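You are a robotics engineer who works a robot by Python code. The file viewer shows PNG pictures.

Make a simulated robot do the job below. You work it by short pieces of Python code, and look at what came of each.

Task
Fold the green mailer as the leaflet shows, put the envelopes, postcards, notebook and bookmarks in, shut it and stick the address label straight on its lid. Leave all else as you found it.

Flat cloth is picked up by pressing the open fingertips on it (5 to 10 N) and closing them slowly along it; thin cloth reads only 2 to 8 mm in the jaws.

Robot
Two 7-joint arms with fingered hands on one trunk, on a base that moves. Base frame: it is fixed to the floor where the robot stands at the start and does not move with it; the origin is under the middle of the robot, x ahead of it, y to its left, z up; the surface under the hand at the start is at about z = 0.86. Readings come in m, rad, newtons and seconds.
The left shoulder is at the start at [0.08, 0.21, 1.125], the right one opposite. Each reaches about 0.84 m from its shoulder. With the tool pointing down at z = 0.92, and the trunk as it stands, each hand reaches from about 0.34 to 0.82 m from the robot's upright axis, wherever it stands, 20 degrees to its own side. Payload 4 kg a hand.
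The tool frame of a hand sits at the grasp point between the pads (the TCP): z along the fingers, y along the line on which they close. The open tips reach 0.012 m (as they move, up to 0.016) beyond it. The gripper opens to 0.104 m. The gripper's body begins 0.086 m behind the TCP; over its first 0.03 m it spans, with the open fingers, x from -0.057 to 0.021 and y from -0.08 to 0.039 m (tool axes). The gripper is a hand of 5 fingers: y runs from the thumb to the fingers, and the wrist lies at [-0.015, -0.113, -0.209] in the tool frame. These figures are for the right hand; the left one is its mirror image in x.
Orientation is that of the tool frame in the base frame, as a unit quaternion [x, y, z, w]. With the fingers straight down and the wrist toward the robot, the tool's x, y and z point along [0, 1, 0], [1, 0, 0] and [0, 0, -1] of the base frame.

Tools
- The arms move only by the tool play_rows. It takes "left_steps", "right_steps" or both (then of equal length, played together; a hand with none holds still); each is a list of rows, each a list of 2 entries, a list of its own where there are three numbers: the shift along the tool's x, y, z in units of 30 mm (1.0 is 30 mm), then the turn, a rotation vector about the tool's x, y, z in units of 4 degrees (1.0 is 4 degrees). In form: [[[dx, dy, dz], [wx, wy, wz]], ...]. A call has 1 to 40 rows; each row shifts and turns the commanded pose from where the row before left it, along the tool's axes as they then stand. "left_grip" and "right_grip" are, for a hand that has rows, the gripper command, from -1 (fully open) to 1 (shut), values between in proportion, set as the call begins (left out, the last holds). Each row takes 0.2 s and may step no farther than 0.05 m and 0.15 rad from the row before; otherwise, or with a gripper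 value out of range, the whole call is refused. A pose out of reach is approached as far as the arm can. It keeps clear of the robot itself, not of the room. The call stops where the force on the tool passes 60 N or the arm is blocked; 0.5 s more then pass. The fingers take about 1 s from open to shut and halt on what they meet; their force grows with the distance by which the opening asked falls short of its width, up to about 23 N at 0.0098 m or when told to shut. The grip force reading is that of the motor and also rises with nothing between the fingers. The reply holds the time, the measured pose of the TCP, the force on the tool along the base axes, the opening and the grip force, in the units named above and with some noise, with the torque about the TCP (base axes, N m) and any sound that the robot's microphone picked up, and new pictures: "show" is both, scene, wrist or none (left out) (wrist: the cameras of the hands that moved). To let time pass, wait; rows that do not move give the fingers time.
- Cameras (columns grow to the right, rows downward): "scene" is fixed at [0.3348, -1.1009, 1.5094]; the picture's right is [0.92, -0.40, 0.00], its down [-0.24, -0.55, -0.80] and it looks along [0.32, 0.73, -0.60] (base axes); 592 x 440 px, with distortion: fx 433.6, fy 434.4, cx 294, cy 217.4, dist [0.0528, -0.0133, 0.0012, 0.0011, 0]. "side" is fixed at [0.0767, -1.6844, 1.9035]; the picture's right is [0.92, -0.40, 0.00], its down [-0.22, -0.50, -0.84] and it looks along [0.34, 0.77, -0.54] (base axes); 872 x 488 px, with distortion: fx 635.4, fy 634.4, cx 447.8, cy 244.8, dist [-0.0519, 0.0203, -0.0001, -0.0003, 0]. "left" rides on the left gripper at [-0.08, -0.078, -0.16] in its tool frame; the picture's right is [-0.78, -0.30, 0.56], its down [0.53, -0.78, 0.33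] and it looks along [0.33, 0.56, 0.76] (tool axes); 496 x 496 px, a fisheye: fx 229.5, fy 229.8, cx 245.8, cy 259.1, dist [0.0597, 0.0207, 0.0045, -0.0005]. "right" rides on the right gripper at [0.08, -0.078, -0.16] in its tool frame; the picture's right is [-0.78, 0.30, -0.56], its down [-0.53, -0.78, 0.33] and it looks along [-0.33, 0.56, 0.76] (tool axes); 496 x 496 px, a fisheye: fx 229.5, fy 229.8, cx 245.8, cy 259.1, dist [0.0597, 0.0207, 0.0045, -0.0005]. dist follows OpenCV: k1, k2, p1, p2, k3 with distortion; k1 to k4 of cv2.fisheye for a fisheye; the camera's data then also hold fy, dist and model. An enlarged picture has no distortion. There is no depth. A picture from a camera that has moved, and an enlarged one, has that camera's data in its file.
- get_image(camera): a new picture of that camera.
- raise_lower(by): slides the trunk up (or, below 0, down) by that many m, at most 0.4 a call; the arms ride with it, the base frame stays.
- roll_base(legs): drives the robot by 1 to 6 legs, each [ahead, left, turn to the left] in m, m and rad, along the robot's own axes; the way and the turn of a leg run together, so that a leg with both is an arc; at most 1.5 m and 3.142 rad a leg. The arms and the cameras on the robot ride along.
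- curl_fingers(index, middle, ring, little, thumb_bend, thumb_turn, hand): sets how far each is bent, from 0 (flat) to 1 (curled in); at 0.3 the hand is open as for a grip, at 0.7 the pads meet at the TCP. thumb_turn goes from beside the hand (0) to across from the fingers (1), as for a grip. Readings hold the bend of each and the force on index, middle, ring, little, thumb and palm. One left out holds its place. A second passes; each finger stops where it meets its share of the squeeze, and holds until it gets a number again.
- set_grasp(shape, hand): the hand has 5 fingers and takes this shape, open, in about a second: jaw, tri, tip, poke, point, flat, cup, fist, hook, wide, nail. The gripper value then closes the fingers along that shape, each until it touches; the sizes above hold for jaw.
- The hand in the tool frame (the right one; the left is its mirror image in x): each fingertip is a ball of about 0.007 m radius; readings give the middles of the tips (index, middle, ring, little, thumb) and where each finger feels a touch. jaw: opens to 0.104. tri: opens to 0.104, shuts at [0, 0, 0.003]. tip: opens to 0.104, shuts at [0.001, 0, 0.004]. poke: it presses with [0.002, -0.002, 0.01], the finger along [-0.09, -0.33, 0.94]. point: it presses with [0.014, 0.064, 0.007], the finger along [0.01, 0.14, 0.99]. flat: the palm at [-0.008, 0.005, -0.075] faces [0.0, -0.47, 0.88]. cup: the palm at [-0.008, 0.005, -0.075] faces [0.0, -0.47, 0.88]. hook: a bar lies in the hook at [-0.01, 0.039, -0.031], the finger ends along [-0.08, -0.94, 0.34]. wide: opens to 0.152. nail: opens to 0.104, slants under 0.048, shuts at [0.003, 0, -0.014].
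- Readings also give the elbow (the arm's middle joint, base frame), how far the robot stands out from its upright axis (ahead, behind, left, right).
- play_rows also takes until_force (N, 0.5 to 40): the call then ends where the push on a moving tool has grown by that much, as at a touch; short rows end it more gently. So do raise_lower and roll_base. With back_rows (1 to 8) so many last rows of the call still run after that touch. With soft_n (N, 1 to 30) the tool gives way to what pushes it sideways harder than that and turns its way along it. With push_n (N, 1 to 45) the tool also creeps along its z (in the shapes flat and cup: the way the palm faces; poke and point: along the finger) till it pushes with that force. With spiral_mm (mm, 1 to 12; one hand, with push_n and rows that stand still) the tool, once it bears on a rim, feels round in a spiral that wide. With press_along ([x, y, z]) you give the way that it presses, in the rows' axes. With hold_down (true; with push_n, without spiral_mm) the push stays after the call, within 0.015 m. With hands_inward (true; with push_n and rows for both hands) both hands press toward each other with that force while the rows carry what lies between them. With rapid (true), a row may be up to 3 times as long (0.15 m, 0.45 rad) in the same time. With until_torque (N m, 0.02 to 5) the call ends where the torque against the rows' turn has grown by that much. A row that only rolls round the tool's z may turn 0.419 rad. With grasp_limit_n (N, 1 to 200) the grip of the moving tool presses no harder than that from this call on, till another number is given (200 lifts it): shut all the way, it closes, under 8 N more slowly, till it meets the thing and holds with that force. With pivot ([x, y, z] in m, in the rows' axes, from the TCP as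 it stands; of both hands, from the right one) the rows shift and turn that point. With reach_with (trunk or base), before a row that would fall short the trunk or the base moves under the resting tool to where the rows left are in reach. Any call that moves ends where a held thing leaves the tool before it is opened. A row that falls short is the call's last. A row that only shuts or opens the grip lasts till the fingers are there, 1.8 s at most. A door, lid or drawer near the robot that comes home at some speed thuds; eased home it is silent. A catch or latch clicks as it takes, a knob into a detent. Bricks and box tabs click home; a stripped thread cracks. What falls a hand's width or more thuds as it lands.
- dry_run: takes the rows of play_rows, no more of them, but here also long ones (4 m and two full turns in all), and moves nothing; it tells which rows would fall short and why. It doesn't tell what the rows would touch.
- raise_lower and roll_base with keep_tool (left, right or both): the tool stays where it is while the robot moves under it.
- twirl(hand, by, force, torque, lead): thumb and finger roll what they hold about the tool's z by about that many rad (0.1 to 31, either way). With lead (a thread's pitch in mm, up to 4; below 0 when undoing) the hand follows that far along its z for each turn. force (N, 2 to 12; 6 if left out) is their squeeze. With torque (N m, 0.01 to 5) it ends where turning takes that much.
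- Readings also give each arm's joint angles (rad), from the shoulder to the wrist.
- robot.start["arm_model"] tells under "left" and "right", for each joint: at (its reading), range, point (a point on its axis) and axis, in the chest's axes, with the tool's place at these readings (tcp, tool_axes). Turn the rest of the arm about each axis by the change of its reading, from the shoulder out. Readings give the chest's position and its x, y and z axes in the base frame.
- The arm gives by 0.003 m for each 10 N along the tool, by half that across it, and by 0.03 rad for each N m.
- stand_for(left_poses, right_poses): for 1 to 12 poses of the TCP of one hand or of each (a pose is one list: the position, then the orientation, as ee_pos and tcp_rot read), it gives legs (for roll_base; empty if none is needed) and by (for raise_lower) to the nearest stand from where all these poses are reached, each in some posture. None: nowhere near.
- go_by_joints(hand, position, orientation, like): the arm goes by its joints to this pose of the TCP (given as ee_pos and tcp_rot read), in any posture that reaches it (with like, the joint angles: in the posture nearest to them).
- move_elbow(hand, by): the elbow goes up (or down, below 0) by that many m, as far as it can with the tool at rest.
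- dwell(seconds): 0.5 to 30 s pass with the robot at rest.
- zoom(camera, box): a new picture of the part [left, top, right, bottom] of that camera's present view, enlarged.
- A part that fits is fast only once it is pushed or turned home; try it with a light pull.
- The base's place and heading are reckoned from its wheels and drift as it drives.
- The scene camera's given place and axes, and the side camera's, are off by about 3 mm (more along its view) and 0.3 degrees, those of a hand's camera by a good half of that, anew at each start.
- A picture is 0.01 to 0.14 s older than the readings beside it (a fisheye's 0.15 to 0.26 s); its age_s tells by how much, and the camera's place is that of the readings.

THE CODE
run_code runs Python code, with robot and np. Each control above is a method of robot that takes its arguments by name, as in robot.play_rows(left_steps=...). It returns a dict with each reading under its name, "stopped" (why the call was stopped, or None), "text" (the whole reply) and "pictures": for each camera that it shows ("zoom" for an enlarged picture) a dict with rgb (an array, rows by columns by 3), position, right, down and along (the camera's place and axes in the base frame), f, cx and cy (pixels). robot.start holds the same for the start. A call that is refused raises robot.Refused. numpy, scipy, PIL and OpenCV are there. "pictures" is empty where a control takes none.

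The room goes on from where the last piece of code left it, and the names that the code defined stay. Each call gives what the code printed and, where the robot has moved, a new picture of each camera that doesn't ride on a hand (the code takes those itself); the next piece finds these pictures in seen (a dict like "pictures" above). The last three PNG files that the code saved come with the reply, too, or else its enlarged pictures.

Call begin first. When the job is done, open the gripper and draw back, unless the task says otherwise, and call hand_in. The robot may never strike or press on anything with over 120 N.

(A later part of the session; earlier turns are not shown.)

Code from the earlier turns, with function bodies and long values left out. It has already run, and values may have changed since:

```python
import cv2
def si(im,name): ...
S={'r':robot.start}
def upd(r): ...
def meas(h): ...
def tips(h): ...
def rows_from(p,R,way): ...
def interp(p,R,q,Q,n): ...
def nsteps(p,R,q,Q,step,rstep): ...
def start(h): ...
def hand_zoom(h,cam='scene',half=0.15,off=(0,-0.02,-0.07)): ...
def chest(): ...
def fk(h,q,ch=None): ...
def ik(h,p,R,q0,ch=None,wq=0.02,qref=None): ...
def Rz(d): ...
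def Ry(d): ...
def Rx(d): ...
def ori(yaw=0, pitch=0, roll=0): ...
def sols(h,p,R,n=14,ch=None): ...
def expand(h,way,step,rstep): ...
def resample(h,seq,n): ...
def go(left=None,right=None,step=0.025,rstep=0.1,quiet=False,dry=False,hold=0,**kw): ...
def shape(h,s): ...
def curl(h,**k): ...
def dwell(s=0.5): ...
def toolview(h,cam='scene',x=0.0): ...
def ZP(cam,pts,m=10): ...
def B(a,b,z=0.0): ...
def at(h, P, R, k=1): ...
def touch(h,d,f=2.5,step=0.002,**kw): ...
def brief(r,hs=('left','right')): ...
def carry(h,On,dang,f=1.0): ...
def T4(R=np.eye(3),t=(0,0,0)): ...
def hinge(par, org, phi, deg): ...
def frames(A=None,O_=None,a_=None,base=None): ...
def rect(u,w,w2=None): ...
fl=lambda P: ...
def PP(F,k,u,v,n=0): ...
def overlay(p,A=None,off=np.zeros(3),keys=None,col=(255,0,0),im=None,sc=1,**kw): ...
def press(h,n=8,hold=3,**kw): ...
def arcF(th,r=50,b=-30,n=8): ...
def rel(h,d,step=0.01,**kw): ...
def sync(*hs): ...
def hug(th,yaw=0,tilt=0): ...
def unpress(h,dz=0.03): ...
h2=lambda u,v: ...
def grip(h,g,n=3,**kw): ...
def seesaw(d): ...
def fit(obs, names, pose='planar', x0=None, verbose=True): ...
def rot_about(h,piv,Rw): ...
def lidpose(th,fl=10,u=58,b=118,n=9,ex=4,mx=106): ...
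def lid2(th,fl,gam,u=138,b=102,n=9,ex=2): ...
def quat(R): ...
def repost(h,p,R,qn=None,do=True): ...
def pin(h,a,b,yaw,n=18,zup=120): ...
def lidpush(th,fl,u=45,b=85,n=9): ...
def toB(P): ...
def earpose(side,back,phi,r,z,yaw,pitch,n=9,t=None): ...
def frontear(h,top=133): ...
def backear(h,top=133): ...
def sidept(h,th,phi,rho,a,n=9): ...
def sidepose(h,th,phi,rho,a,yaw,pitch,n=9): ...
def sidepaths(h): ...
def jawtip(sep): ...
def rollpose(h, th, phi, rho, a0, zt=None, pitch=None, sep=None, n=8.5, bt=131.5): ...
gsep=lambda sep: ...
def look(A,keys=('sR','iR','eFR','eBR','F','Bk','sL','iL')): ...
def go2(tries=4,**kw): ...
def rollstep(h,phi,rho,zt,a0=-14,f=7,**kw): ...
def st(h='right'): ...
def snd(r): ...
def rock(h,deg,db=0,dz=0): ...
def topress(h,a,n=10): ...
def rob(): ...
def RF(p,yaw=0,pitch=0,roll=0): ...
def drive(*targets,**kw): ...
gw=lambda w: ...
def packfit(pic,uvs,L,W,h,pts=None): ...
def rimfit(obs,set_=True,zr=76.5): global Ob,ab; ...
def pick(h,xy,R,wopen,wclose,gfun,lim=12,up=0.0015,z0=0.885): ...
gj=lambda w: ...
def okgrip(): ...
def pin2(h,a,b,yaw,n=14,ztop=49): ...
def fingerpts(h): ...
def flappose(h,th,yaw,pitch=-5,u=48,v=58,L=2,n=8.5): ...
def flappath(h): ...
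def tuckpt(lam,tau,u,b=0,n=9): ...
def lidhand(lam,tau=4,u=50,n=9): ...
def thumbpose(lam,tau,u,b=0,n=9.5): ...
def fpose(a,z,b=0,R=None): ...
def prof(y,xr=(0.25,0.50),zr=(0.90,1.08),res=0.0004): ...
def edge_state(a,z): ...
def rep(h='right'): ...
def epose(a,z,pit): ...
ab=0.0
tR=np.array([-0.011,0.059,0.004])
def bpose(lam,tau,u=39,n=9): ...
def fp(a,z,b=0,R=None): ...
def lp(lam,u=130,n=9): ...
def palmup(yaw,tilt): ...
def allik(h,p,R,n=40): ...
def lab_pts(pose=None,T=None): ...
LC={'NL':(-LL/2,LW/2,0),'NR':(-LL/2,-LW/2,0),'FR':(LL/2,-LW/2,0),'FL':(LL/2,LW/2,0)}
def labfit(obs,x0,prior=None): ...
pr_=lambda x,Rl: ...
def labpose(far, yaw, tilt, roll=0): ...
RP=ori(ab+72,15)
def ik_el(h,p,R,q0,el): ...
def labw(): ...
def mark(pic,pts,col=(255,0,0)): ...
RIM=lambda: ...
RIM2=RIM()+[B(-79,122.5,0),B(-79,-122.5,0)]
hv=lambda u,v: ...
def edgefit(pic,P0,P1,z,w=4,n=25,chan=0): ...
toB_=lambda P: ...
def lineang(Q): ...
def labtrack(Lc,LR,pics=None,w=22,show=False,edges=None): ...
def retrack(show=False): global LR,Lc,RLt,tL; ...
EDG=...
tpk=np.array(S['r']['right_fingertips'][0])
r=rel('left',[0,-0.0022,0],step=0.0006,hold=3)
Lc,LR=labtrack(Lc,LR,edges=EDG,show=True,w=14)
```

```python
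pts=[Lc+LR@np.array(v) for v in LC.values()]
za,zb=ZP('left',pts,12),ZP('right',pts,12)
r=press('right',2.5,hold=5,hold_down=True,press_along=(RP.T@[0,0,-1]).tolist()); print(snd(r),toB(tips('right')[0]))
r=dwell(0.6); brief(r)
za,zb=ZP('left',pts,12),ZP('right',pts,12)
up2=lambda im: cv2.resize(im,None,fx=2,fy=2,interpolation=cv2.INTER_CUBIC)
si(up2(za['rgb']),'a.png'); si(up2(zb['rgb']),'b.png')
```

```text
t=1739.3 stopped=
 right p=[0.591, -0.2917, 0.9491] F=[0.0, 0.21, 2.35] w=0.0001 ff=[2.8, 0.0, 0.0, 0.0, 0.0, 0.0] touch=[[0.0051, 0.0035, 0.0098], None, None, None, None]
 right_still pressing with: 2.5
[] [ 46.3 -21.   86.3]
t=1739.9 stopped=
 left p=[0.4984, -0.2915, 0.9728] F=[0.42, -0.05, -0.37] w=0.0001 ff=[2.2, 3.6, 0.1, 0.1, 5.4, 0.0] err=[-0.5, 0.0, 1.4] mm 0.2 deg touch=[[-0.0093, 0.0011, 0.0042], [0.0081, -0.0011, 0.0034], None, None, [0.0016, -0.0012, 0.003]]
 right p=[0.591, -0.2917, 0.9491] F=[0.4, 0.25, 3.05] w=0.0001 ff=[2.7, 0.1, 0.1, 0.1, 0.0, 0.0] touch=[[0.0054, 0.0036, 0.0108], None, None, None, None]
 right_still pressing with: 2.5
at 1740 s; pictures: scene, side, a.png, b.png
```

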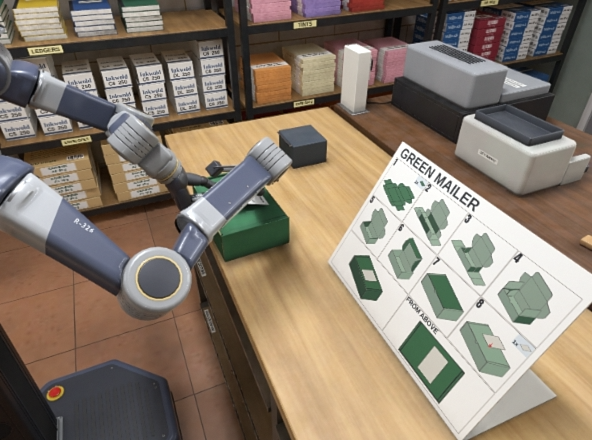

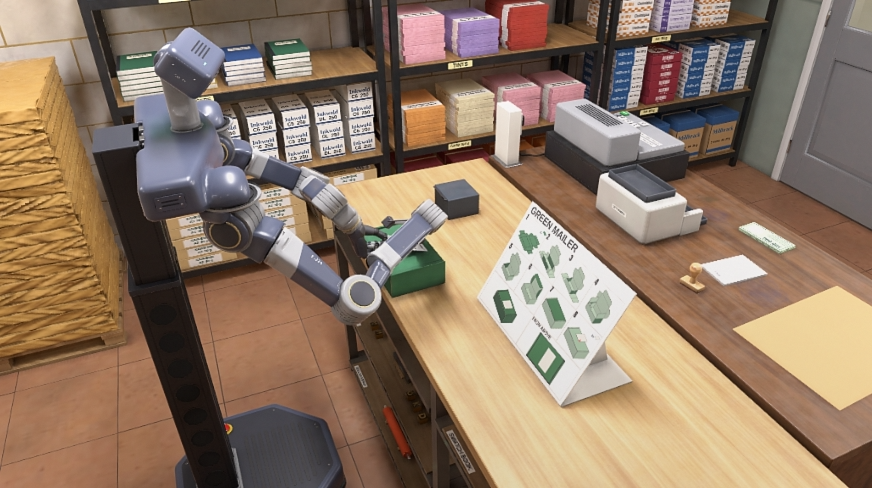

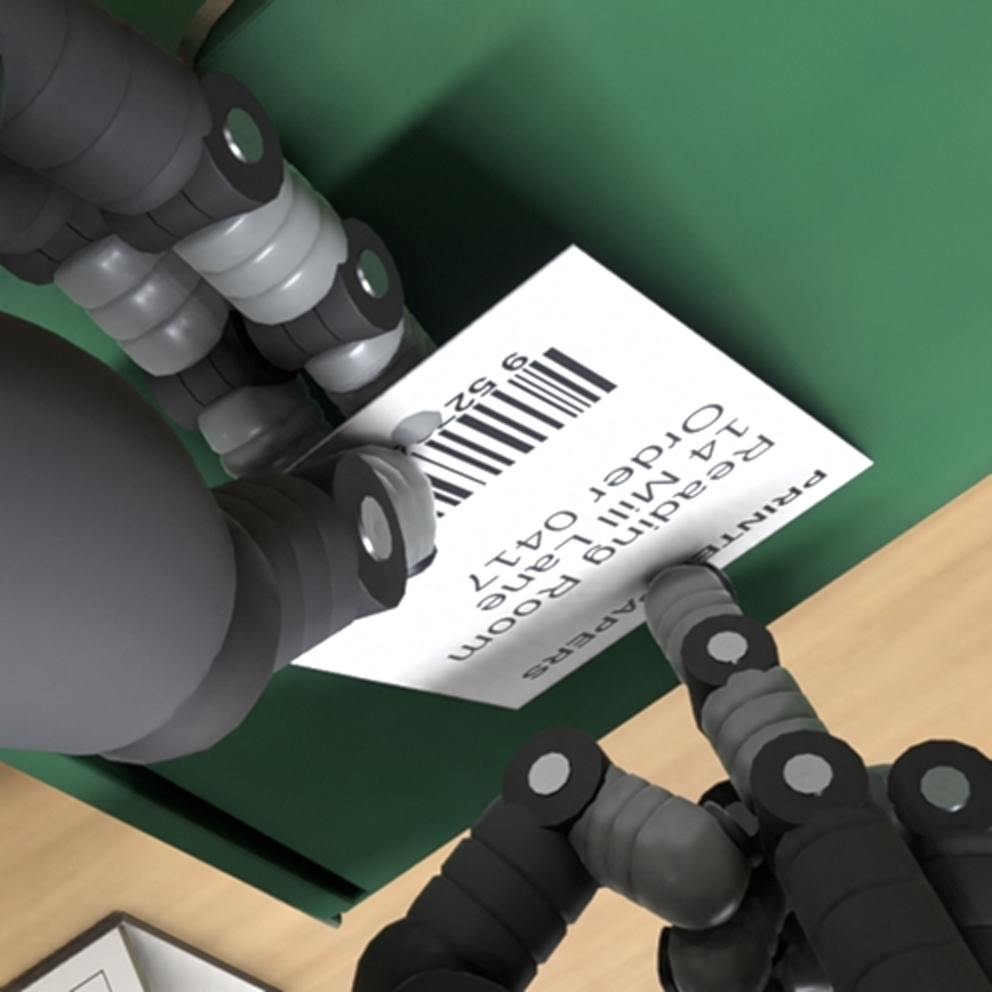

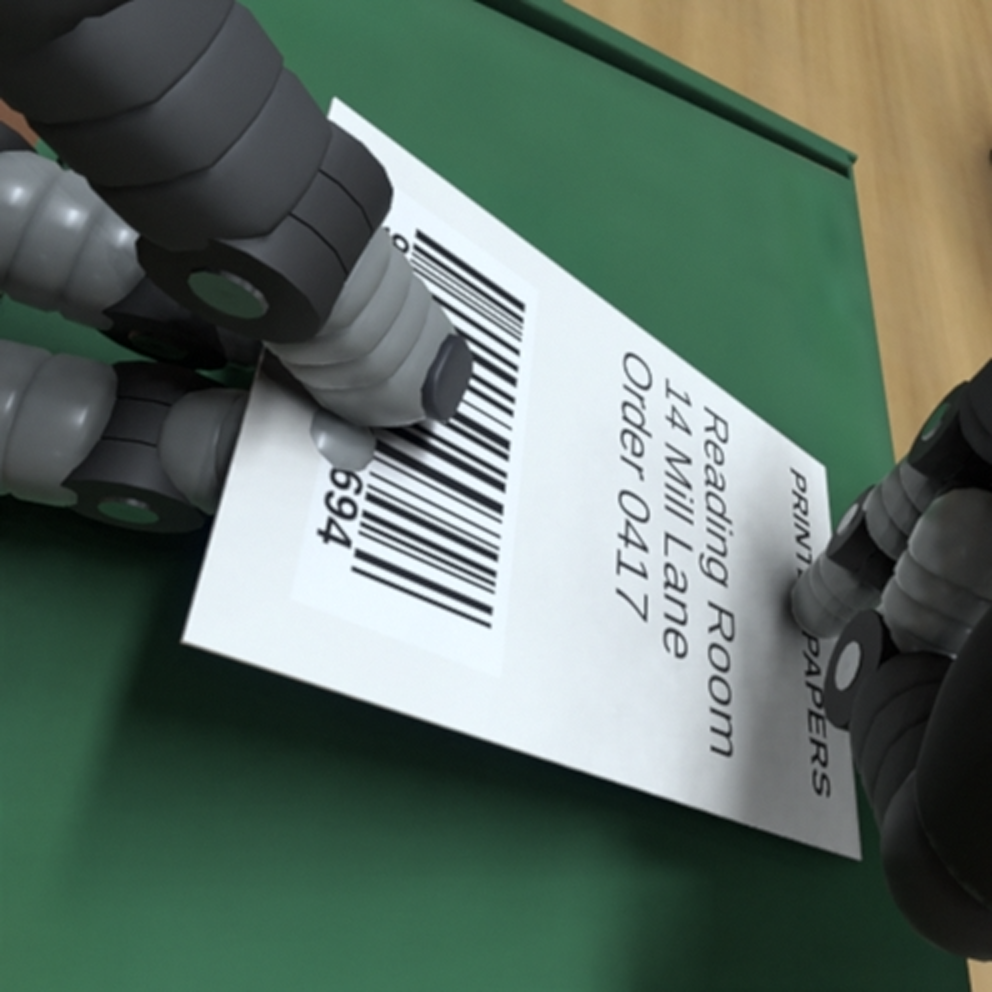

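```python
c0=np.r_[Lc*1000,0,20,0]
Lc,LR=labfit([(za,{'NL':hv(574,243),'FL':hv(874,462),'FR':hv(518,708)},1),(zb,{'NR':hv(182,642),'FL':hv(826,466),'FR':hv(861,858),'NL':hv(335,96)},1)],c0)
FLb,FRb=toB_(Lc+LR@LC['FL']),toB_(Lc+LR@LC['FR']); ang=np.degrees(np.arctan2(FRb[0]-FLb[0],FLb[1]-FRb[1])); print(FLb.round(1),FRb.round(1),ang)
if abs(ang)<1.2:
    r=grip('left',gj(12),n=5); print(r['left_fingertips']); brief(r,['right'])
    za,zb=ZP('left',pts,12),ZP('right',pts,12)
    si(za['rgb'],'a.png'); si(zb['rgb'],'b.png')
    p,R=meas('left'); go(left=(p+[-0.035,0,0],R),dry=True,step=0.004)
```

```text
label [ 5.450e+02 -2.910e+02  9.565e+02 -2.000e-01  2.050e+01 -3.000e-01] res mm [ 1.2  0.4  0.6 -0.8  0.8 -0.1 -0.6  0.5 -0.1  0.5  0.8  1.5 -0.8 -0.7]
[55.8 15.7 76.3] [ 55.6 -60.3  76.7] -0.1721408723152307
t=1742.2 stopped=
 left p=[0.4984, -0.2914, 0.9728] F=[-0.14, -0.09, -0.25] w=0.0113 ff=[0.4, 0.1, 0.0, 0.1, 0.0, 0.0] err=[-0.5, 0.1, 1.4] mm 0.2 deg
 right_still pressing with: 2.5
[[-0.0093, 0.0132, 0.0042], [0.0093, 0.0134, 0.0045], [0.0256, -0.0066, -0.0555], [0.0359, -0.0091, -0.0621], [0.0005, -0.0133, 0.0028]]
t=1742.2 stopped=
 right p=[0.5911, -0.2926, 0.9489] F=[0.1, 0.33, 2.21] w=0.0001 ff=[2.6, 0.0, 0.0, 0.1, 0.0, 0.1] touch=[[0.0043, 0.0034, 0.0098], None, None, None, None]
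 right_still pressing with: 2.5
every row is in reach
left fingertips at the last pose, as now bent (base frame): [[0.463, -0.281, 0.961], [0.462, -0.299, 0.958], [0.413, -0.318, 0.997], [0.408, -0.329, 0.999], [0.471, -0.293, 0.984]]
at 1742 s; pictures: scene, side, a.png, b.png
```

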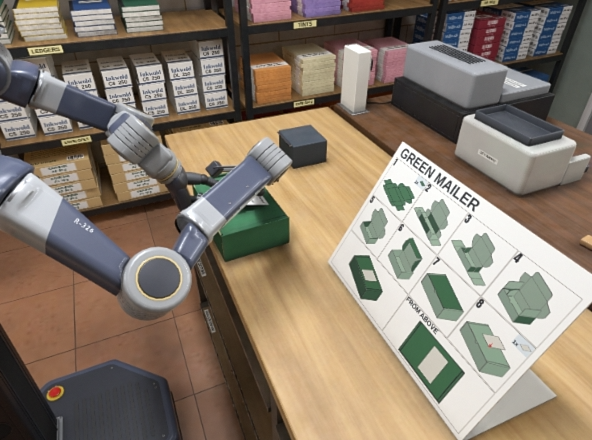

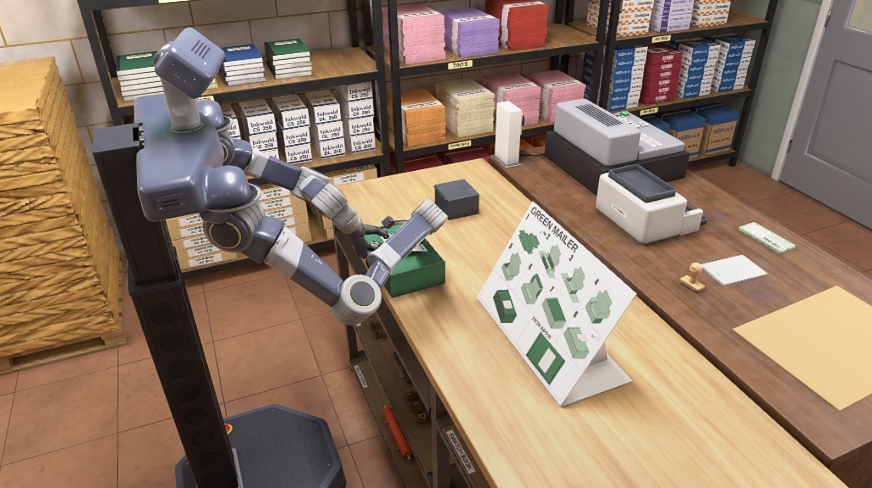

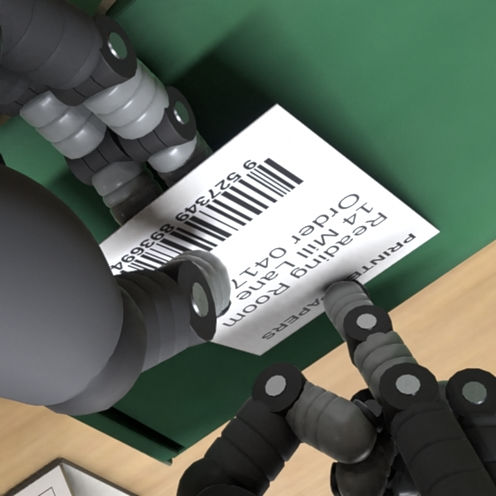

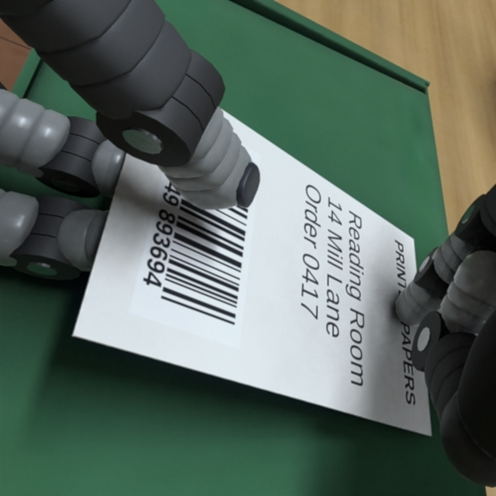

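```python
Lc,LR=labfit([(za,{'NL':(276,103),'FL':(439,231),'FR':(260,355)},1),(zb,{'NR':(72,336),'FL':(415,238),'FR':(431,436)},1)],c0)
sync('left'); p,R=meas('left')
r=go2(left=[(p+[-0.012,0,-0.002],R),(p+[-0.030,0,-0.002],R)],step=0.001,hold=2); brief(r,['right']); print(snd(r))
pts=[B(a,b,77) for a in (-60,60) for b in (-62,20)]
za,zb=ZP('left',pts,12),ZP('right',pts,12)
si(up2(za['rgb']),'a.png'); si(up2(zb['rgb']),'b.png')
```

```text
label [ 5.444e+02 -2.916e+02  9.534e+02 -2.000e-01  1.750e+01 -2.000e-01] res mm [ 0.8  0.5  0.6 -0.4  0.6  0.1 -0.9  0.2 -0.8  0.3  0.5  0.7]
t=1749.3 stopped=
 left p=[0.4699, -0.2924, 0.97] F=[0.25, 0.12, 0.25] w=0.0113 ff=[0.1, 0.0, 0.1, 0.0, 0.0, 0.0] err=[1.5, -1.0, -0.8] mm 0.0 deg
 right_still pressing with: 2.5
t=1749.3 stopped=
 right p=[0.5916, -0.2919, 0.9457] F=[-0.74, -0.37, 2.98] w=0.0001 ff=[1.3, 0.1, 0.1, 0.0, 0.1, 0.0] touch=[[0.004, 0.0023, 0.0104], None, None, None, None]
 right_still pressing with: 2.5
[]
at 1749 s; pictures: scene, side, a.png, b.png
```

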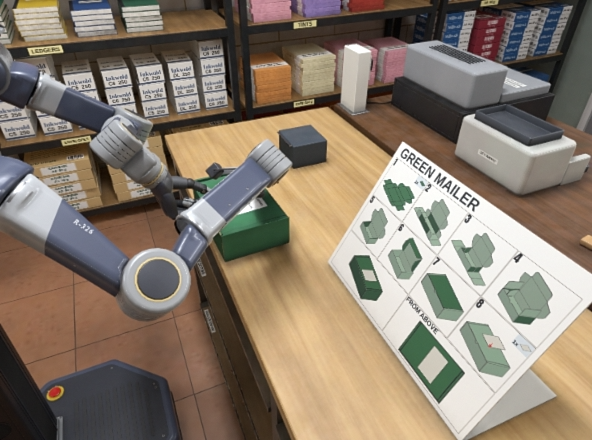

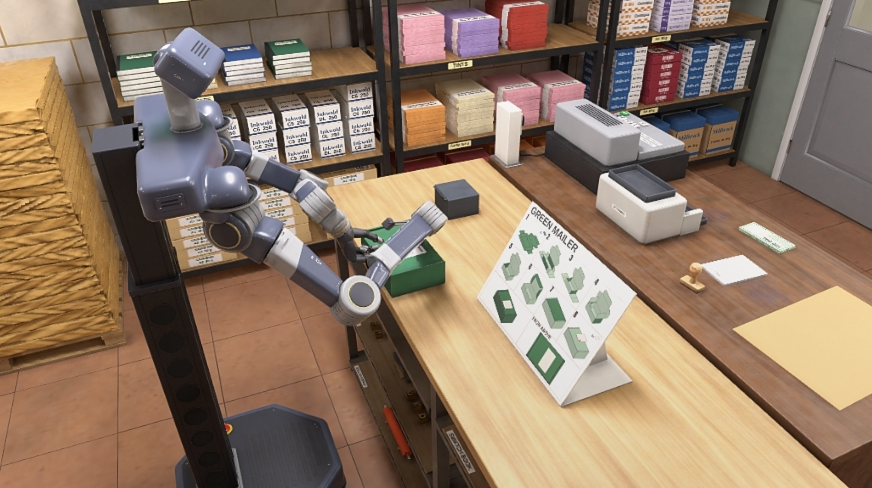

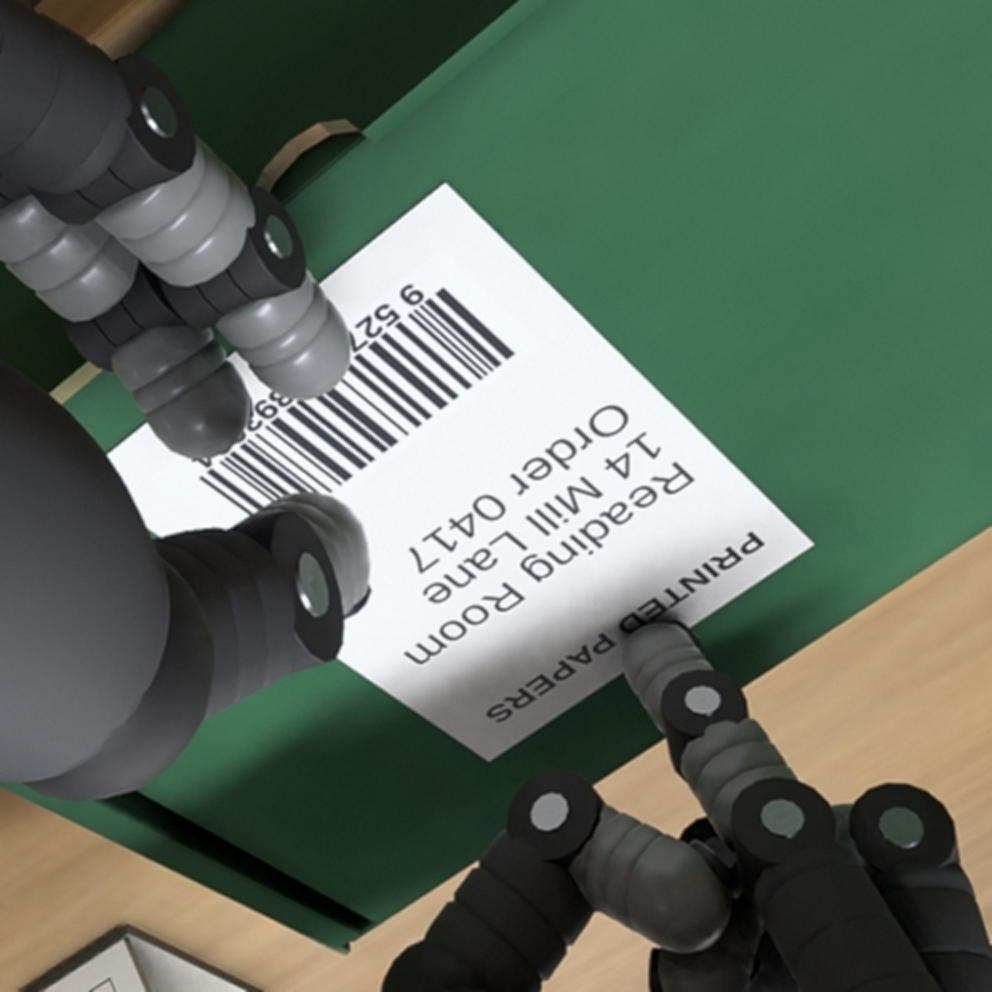

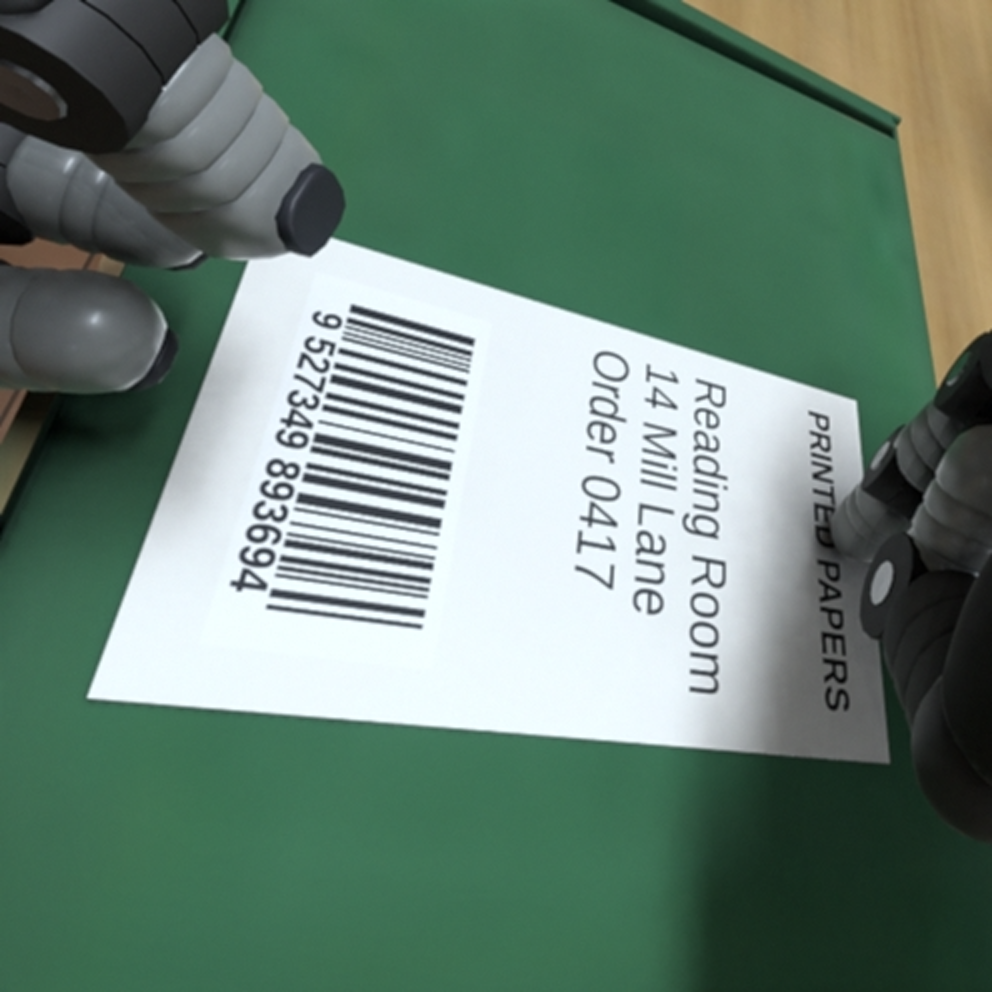

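```python
Lc,LR=labfit([(za,{'NL':hv(446,181),'FL':hv(814,544),'FR':hv(490,761)},1),(zb,{'NR':hv(87,698),'FL':hv(856,400),'FR':hv(890,764)},1)],np.r_[B(0,-20,76)*1000,0,0,0])
print(toB(Lc),{k:toB(Lc+LR@np.array(v)).tolist() for k,v in LC.items()})
sync('left'); p,R=meas('left')
W=[(p+[-0.005,0.005,0.04],R),(p+[0.0,0.10,0.08],R),(np.array([0.50,-0.10,1.06]),Rz(-15)@R)]
go(left=W,dry=True)
r=go2(left=W,step=0.012,until_force=3); brief(r,['right']); print(r['left_joint angles'])
```

```text
label [ 5.374e+02 -2.940e+02  9.337e+02 -1.000e-01 -1.200e+00 -0.000e+00] res mm [ 0.1  0.1  0.1 -0.4 -0.1 -0.2 -0.3  0.   0.5  0.   0.4  0. ]
[ -5.3 -25.1  73.7] {'NL': [-62.2, 13.0, 72.6], 'NR': [-62.3, -63.0, 72.6], 'FR': [51.6, -63.2, 74.9], 'FL': [51.8, 12.8, 74.9]}
every row is in reach
left fingertips at the last pose, as now bent (base frame): [[0.502, -0.089, 1.046], [0.496, -0.106, 1.044], [0.444, -0.112, 1.082], [0.436, -0.121, 1.085], [0.506, -0.103, 1.069]]
t=1760.1 stopped=
 left p=[0.5001, -0.1, 1.0593] F=[-0.6, 0.3, 0.0] w=0.0113 ff=[0.0, 0.0, 0.0, 0.0, 0.1, 0.0] err=[0.1, 0.0, -0.7] mm 0.1 deg
 right_still pressing with: 2.5
t=1760.1 stopped=
 right p=[0.5914, -0.2904, 0.9449] F=[-1.1, -0.1, 3.9] w=0.0001 ff=[3.6, 0.0, 0.1, 0.0, 0.0, 0.1] touch=[[0.0052, 0.0045, 0.011], None, None, None, None]
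 right_still pressing with: 2.5
[0.96, 1.431, -1.468, 2.232, 1.002, -1.508, -2.217]
at 1760 s; pictures: scene, side
```

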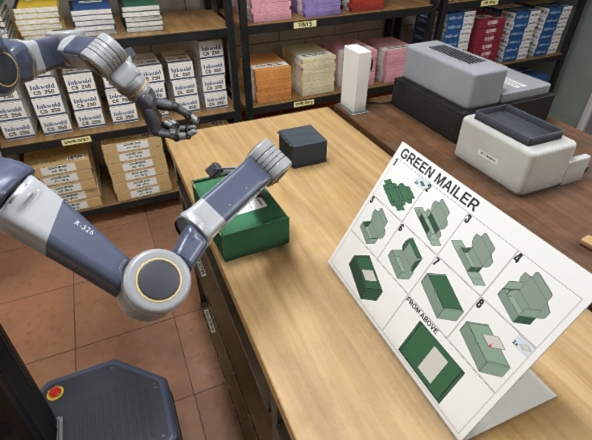

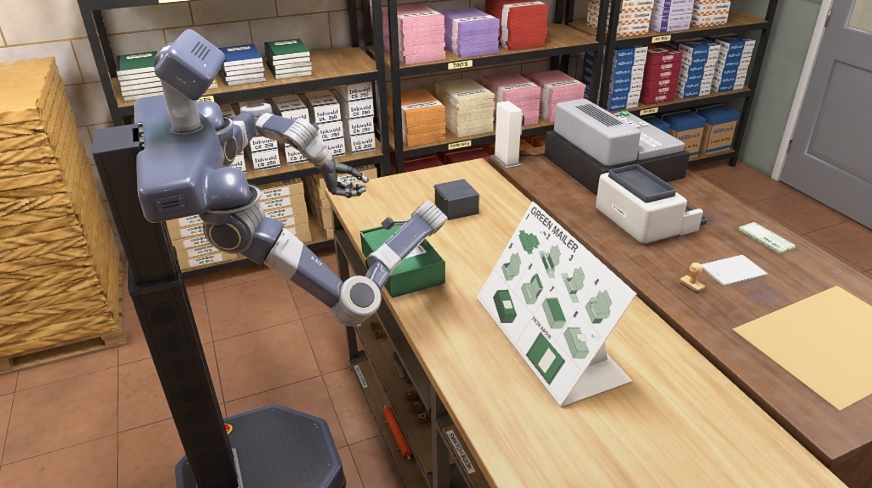

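```python
dn=(RP.T@[0,0,-1]).tolist()
r=press('right',7,hold=7,press_along=dn); print(snd(r))
def tap(a,b,n=8):
    sync('right'); rel('right',[0,0,0.012],step=0.004)
    r=go2(right=[at('right',B(a,b,94),RP,tpk)],step=0.012,until_force=3,hold=1,quiet=True)
    if r['stopped']: return r
    sync('right'); r=touch('right',[0,0,-0.018],f=2,step=0.002)
    r=press('right',n,hold=8,press_along=dn); print(toB(tips('right')[0]),snd(r)); return r
for a,b in ((-5,-25),(-48,-25)):
    r=tap(a,b)
sync('right'); rel('right',[0,0,0.02],step=0.004,hold=2)
zb=ZP('right',pts,12); si(up2(zb['rgb']),'b.png')
```

```text
t=1762.0 stopped=
 right p=[0.5912, -0.2907, 0.9444] F=[0.11, -0.07, 5.6] w=0.0001 ff=[7.5, 0.0, 0.0, 0.1, 0.0, 0.0] touch=[[0.0047, 0.0049, 0.0113], None, None, None, None]
[]
t=1768.7 stopped=stopped in row 8 (right hand): the force on the tool changed by as much as 
 right p=[0.5372, -0.2993, 0.9433] F=[-0.6, -0.2, -0.6] w=0.0001 ff=[0.2, 0.1, 0.0, 0.0, 0.0, 0.0]
 stopped in row 8 (right hand): the force on the tool changed by as much as was asked; the commanded pose now lies on the row's line, as far along as the tool got
t=1770.8 stopped=
 right p=[0.539, -0.2992, 0.9431] F=[-0.45, -0.56, 7.33] w=0.0001 ff=[7.5, 0.0, 0.0, 0.0, 0.0, 0.0] touch=[[0.0053, 0.0027, 0.0108], None, None, None, None]
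[ -6.2 -29.4  80. ] []
t=1776.8 stopped=stopped in row 8 (right hand): the force on the tool changed by as much as 
 right p=[0.4947, -0.2958, 0.9429] F=[0.3, -0.4, -0.9] w=0.0001 ff=[0.1, 0.1, 0.1, 0.1, 0.1, 0.0]
 stopped in row 8 (right hand): the force on the tool changed by as much as was asked; the commanded pose now lies on the row's line, as far along as the tool got
t=1778.7 stopped=
 right p=[0.4957, -0.2962, 0.9423] F=[-0.29, -0.5, 7.55] w=0.0001 ff=[7.0, 0.1, 0.0, 0.0, 0.1, 0.1] touch=[[0.0054, 0.0039, 0.0109], None, None, None, None]
[-48.4 -24.9  80. ] []
at 1780 s; pictures: scene, side, b.png
```

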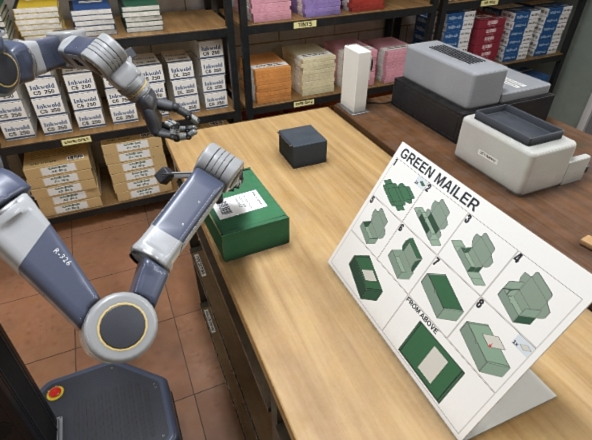

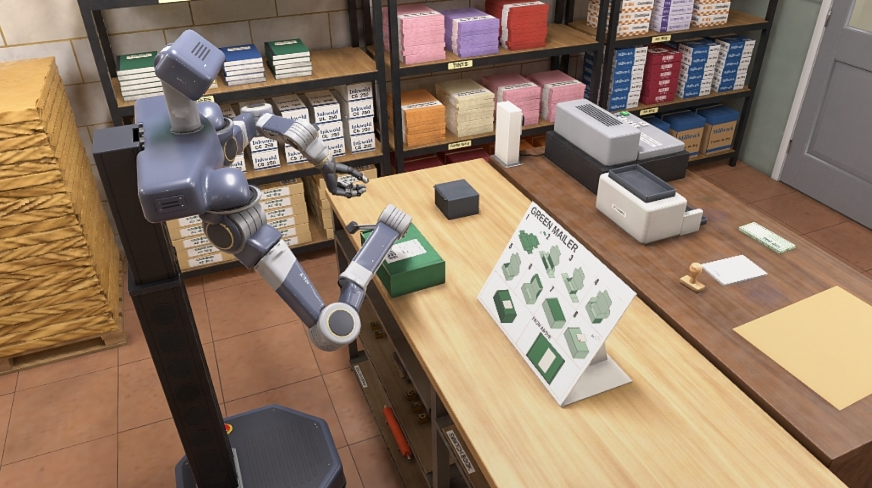

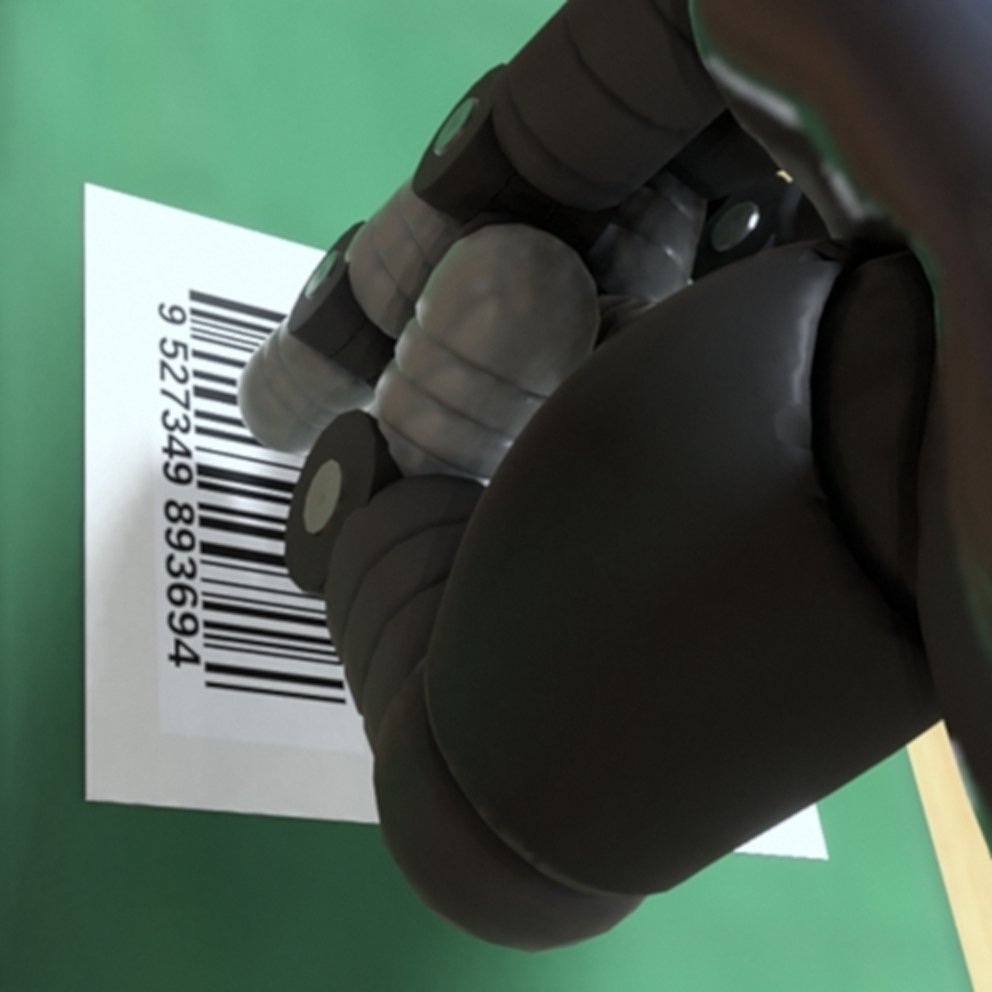

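```python
import io,contextlib
for a,b in ((-51,2),(-51,-52),(-5,-52),(41,-52),(41,2),(-5,2)):
    with contextlib.redirect_stdout(io.StringIO()) as f_: r=tap(a,b)
    print(a,b,r['stopped'],r.get('right_mean force'),toB(tips('right')[0]),snd(r))
sync('right'); rel('right',[0,0,0.02],step=0.004)
r=go2(right=[at('right',B(50,-70,130),RP,tpk)],step=0.012,until_force=3,hold=3,quiet=True); dwell(0.5)
Lc,LR=labtrack(Lc,LR,w=12,show=True,edges=[[('FL','FR',.08,.92),('NL','FL',.1,.92),('NR','FR',.1,.92),('NL','NR',.1,.9)]]*2)
```

```text
-51 2 None [-0.62, -0.25, 6.78] [-52.1   0.3  78.6] []
-51 -52 None [-0.32, -0.27, 7.42] [-51.6 -54.3  78.9] []
-5 -52 None [0.17, -0.29, 7.47] [ -5.4 -51.5  80.5] []
41 -52 None [-0.01, -0.44, 7.14] [ 40.8 -52.4  81.3] []
41 2 None [0.3, -0.33, 7.22] [40.5  0.5 81. ] []
-5 2 None [-0.21, -0.95, 7.66] [-6.   0.8 81.4] []
label c [ -6.5 -24.8  73.7] ypr [-0.  -1.3 -0.3] FL [50.5 13.2 74.8] FR [ 50.5 -62.8  75.2] n 63 rms 0.59
at 1831 s; pictures: scene, side, a.png, b.png
```

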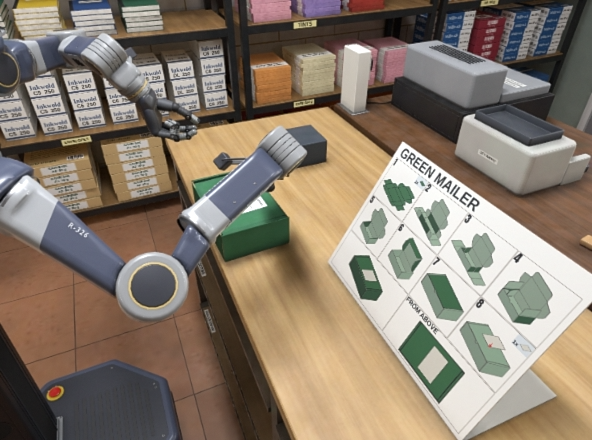

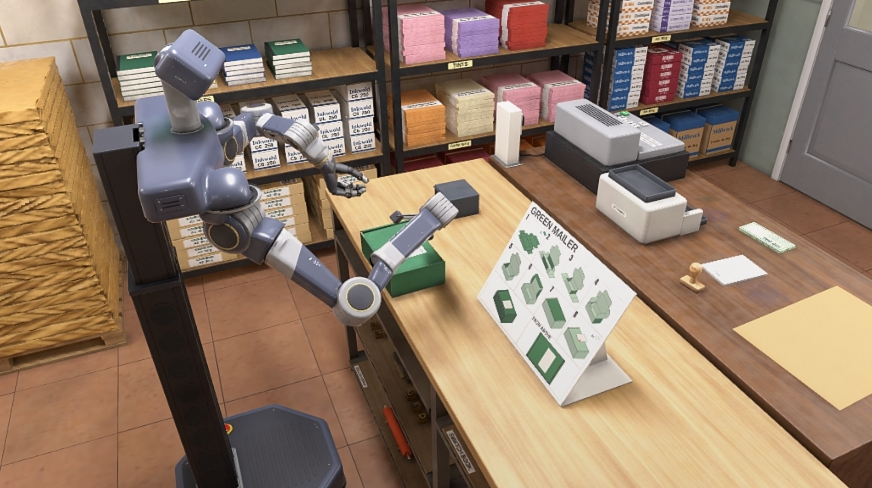

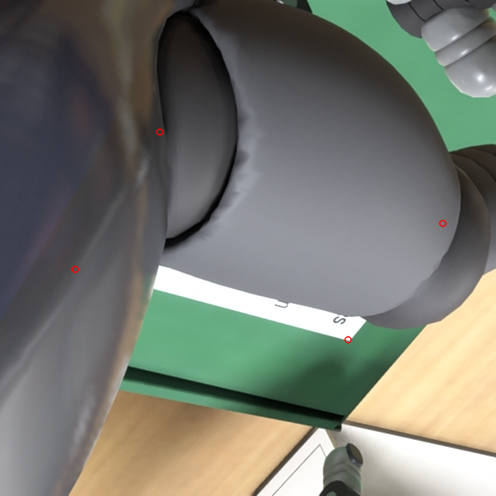

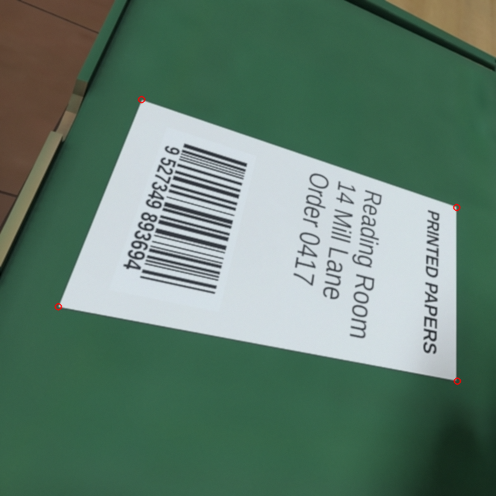

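```python
L0=(Lc.copy(),LR.copy())
r=go2(right=[at('right',B(-6,-25,100),RP,tpk),at('right',B(-6,-25,90),RP,tpk)],step=0.01,until_force=3,hold=1,quiet=True)
sync('right'); r=touch('right',[0,0,-0.014],f=1.2,step=0.001)
r=press('right',2,hold=5,press_along=dn)
d=np.array([0.0012,0.001,0])
for i in range(3):
    p,R=meas('right'); sync('right')
    r=upd(robot.play_rows(right_steps=[[(R.T@d/0.03).tolist(),[0,0,0]]]*3+[[[0,0,0],[0,0,0]]]*3,push_n=2,press_along=dn))
    print(r['stopped'],r.get('right_mean force'),r['right_finger forces'][0],toB(tips('right')[0]))
sync('right'); rel('right',[0,0,0.02],step=0.004)
r=go2(right=[at('right',B(50,-70,130),RP,tpk)],step=0.012,until_force=3,hold=3,quiet=True); dwell(0.5)
Lc,LR=labtrack(Lc,LR,w=22,show=True,edges=[[],[('FL','FR',.08,.92),('NL','FL',.1,.92),('NR','FR',.1,.92),('NL','NR',.1,.9)]])
zr=ZP('right',RIM2,6); si(up2(mark(zr,RIM2)),'a.png')
```

```text
t=1837.4 stopped=stopped in row 7 (right hand): the force on the tool changed by as much as 
 right p=[0.5387, -0.2971, 0.9433] F=[0.6, 0.0, 0.5] w=0.0001 ff=[0.2, 0.0, 0.1, 0.0, 0.0, 0.0]
 stopped in row 7 (right hand): the force on the tool changed by as much as was asked; the commanded pose now lies on the row's line, as far along as the tool got
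t=1838.6 stopped=
 right p=[0.5385, -0.2972, 0.9431] F=[0.24, -0.13, 1.95] w=0.0001 ff=[2.0, 0.0, 0.0, 0.0, 0.0, 0.0] touch=[[0.0052, 0.004, 0.0109], None, None, None, None]
None [-0.16, -0.16, 1.65] 1.7 [ -3.4 -25.5  80.2]
None [-0.39, -0.1, 1.73] 1.8 [  2.5 -16.9  81.1]
None [-0.48, -0.2, 2.24] 2.0 [  5.8 -16.2  81.8]
label c [ -5.4 -25.4  72.5] ypr [-0.2 -1.7  0.2] FL [51.7 12.4 74.3] FR [ 51.5 -63.6  74. ] n 51 rms 0.1
at 1849 s; pictures: scene, side, b.png, a.png
```

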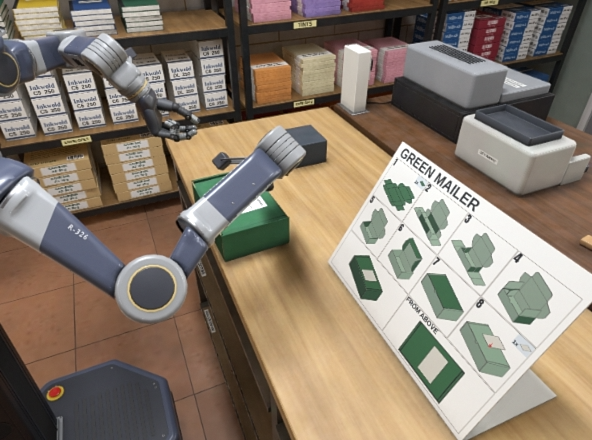

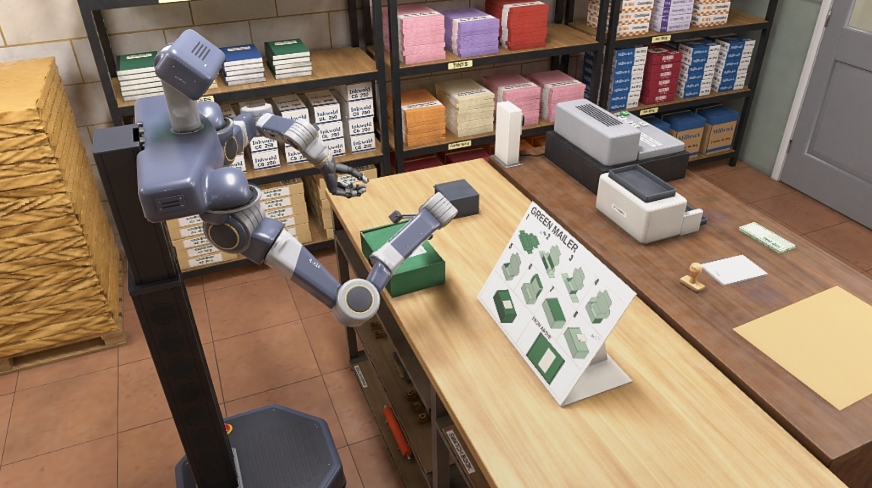

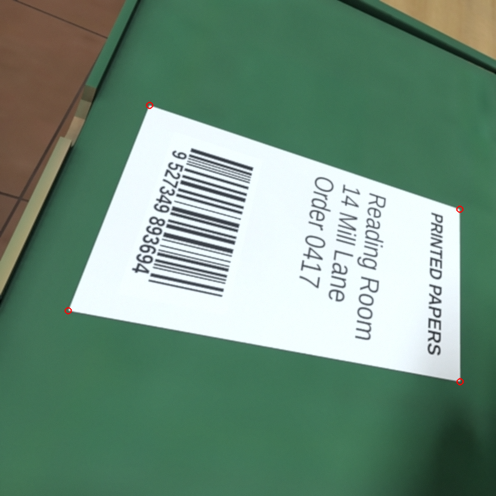

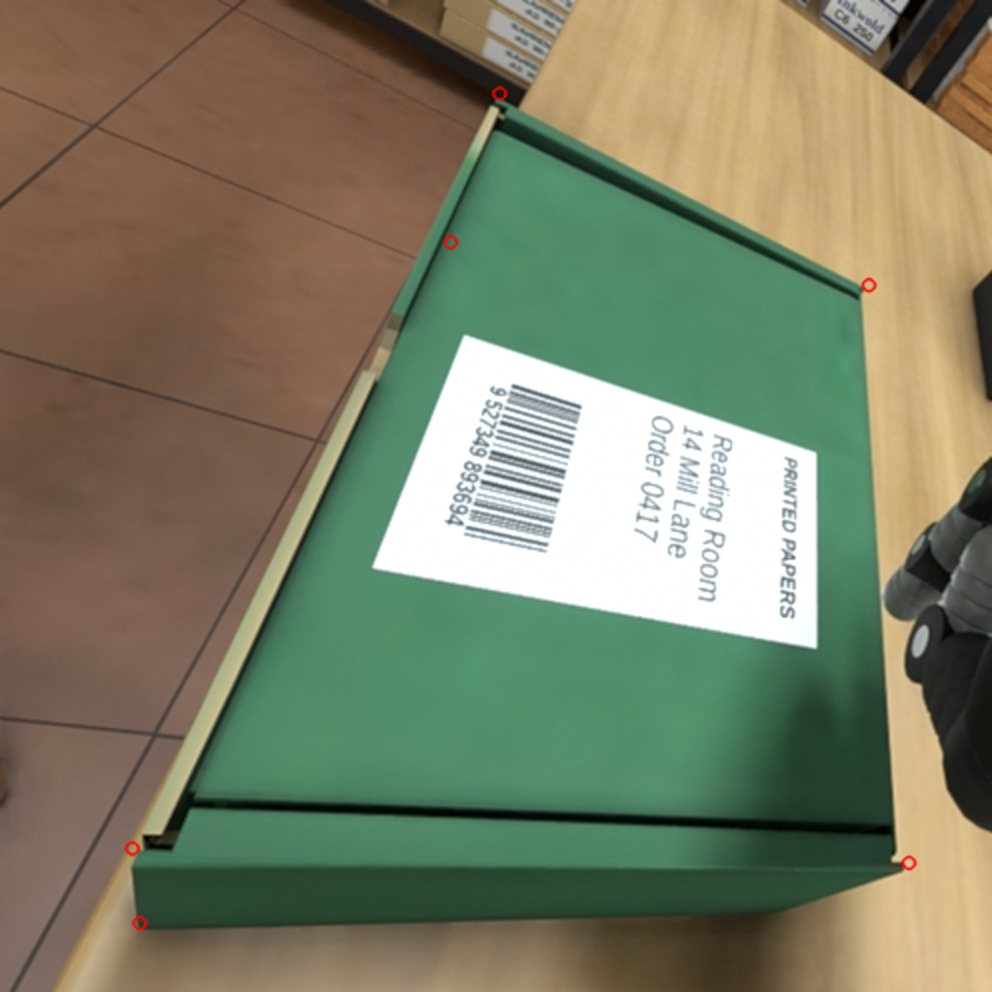

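```python
sync('left'); p,R=meas('left')
r=go2(left=[(np.array([0.54,0.04,1.12]),Rz(5)@R)],step=0.02,until_force=4,quiet=True); print(r['left_joint angles'])
repost('left',[0.54,0.08,1.12],ori(-25,25),qn=[1.19,1.04,-0.96,1.8,1.42,-1.2,-0.5],do=False)
sync('right'); r=go2(right=[at('right',B(0,-60,190),ori(55,18),tpk)],step=0.015,until_force=3,quiet=True)
r=shape('right','jaw'); print(np.round([toB(t) for t in tips('right')],0).tolist())
RQ=ori(ab+25,28)
go(right=[at('right',B(-25,-25,170),RQ,tR),at('right',B(-25,-25,82),RQ,tR)],dry=True)
```

```text
[1.314, 1.506, -1.237, 2.019, 1.3, -1.457, -2.695]
left [ 1.39  1.01 -0.88  1.8   1.4  -1.25 -0.32] 0.0 swing [0.54 0.04 1.11] [0.54 0.08 1.12]
[[27.0, -17.0, 206.0], [41.0, -25.0, 206.0], [51.0, -39.0, 206.0], [60.0, -56.0, 221.0], [-30.0, -108.0, 173.0]]
every row is in reach
right fingertips at the last pose, as now bent (base frame): [[0.509, -0.28, 0.941], [0.517, -0.295, 0.942], [0.519, -0.312, 0.941], [0.517, -0.331, 0.956], [0.419, -0.328, 0.889]]
at 1861 s; pictures: scene, side
```

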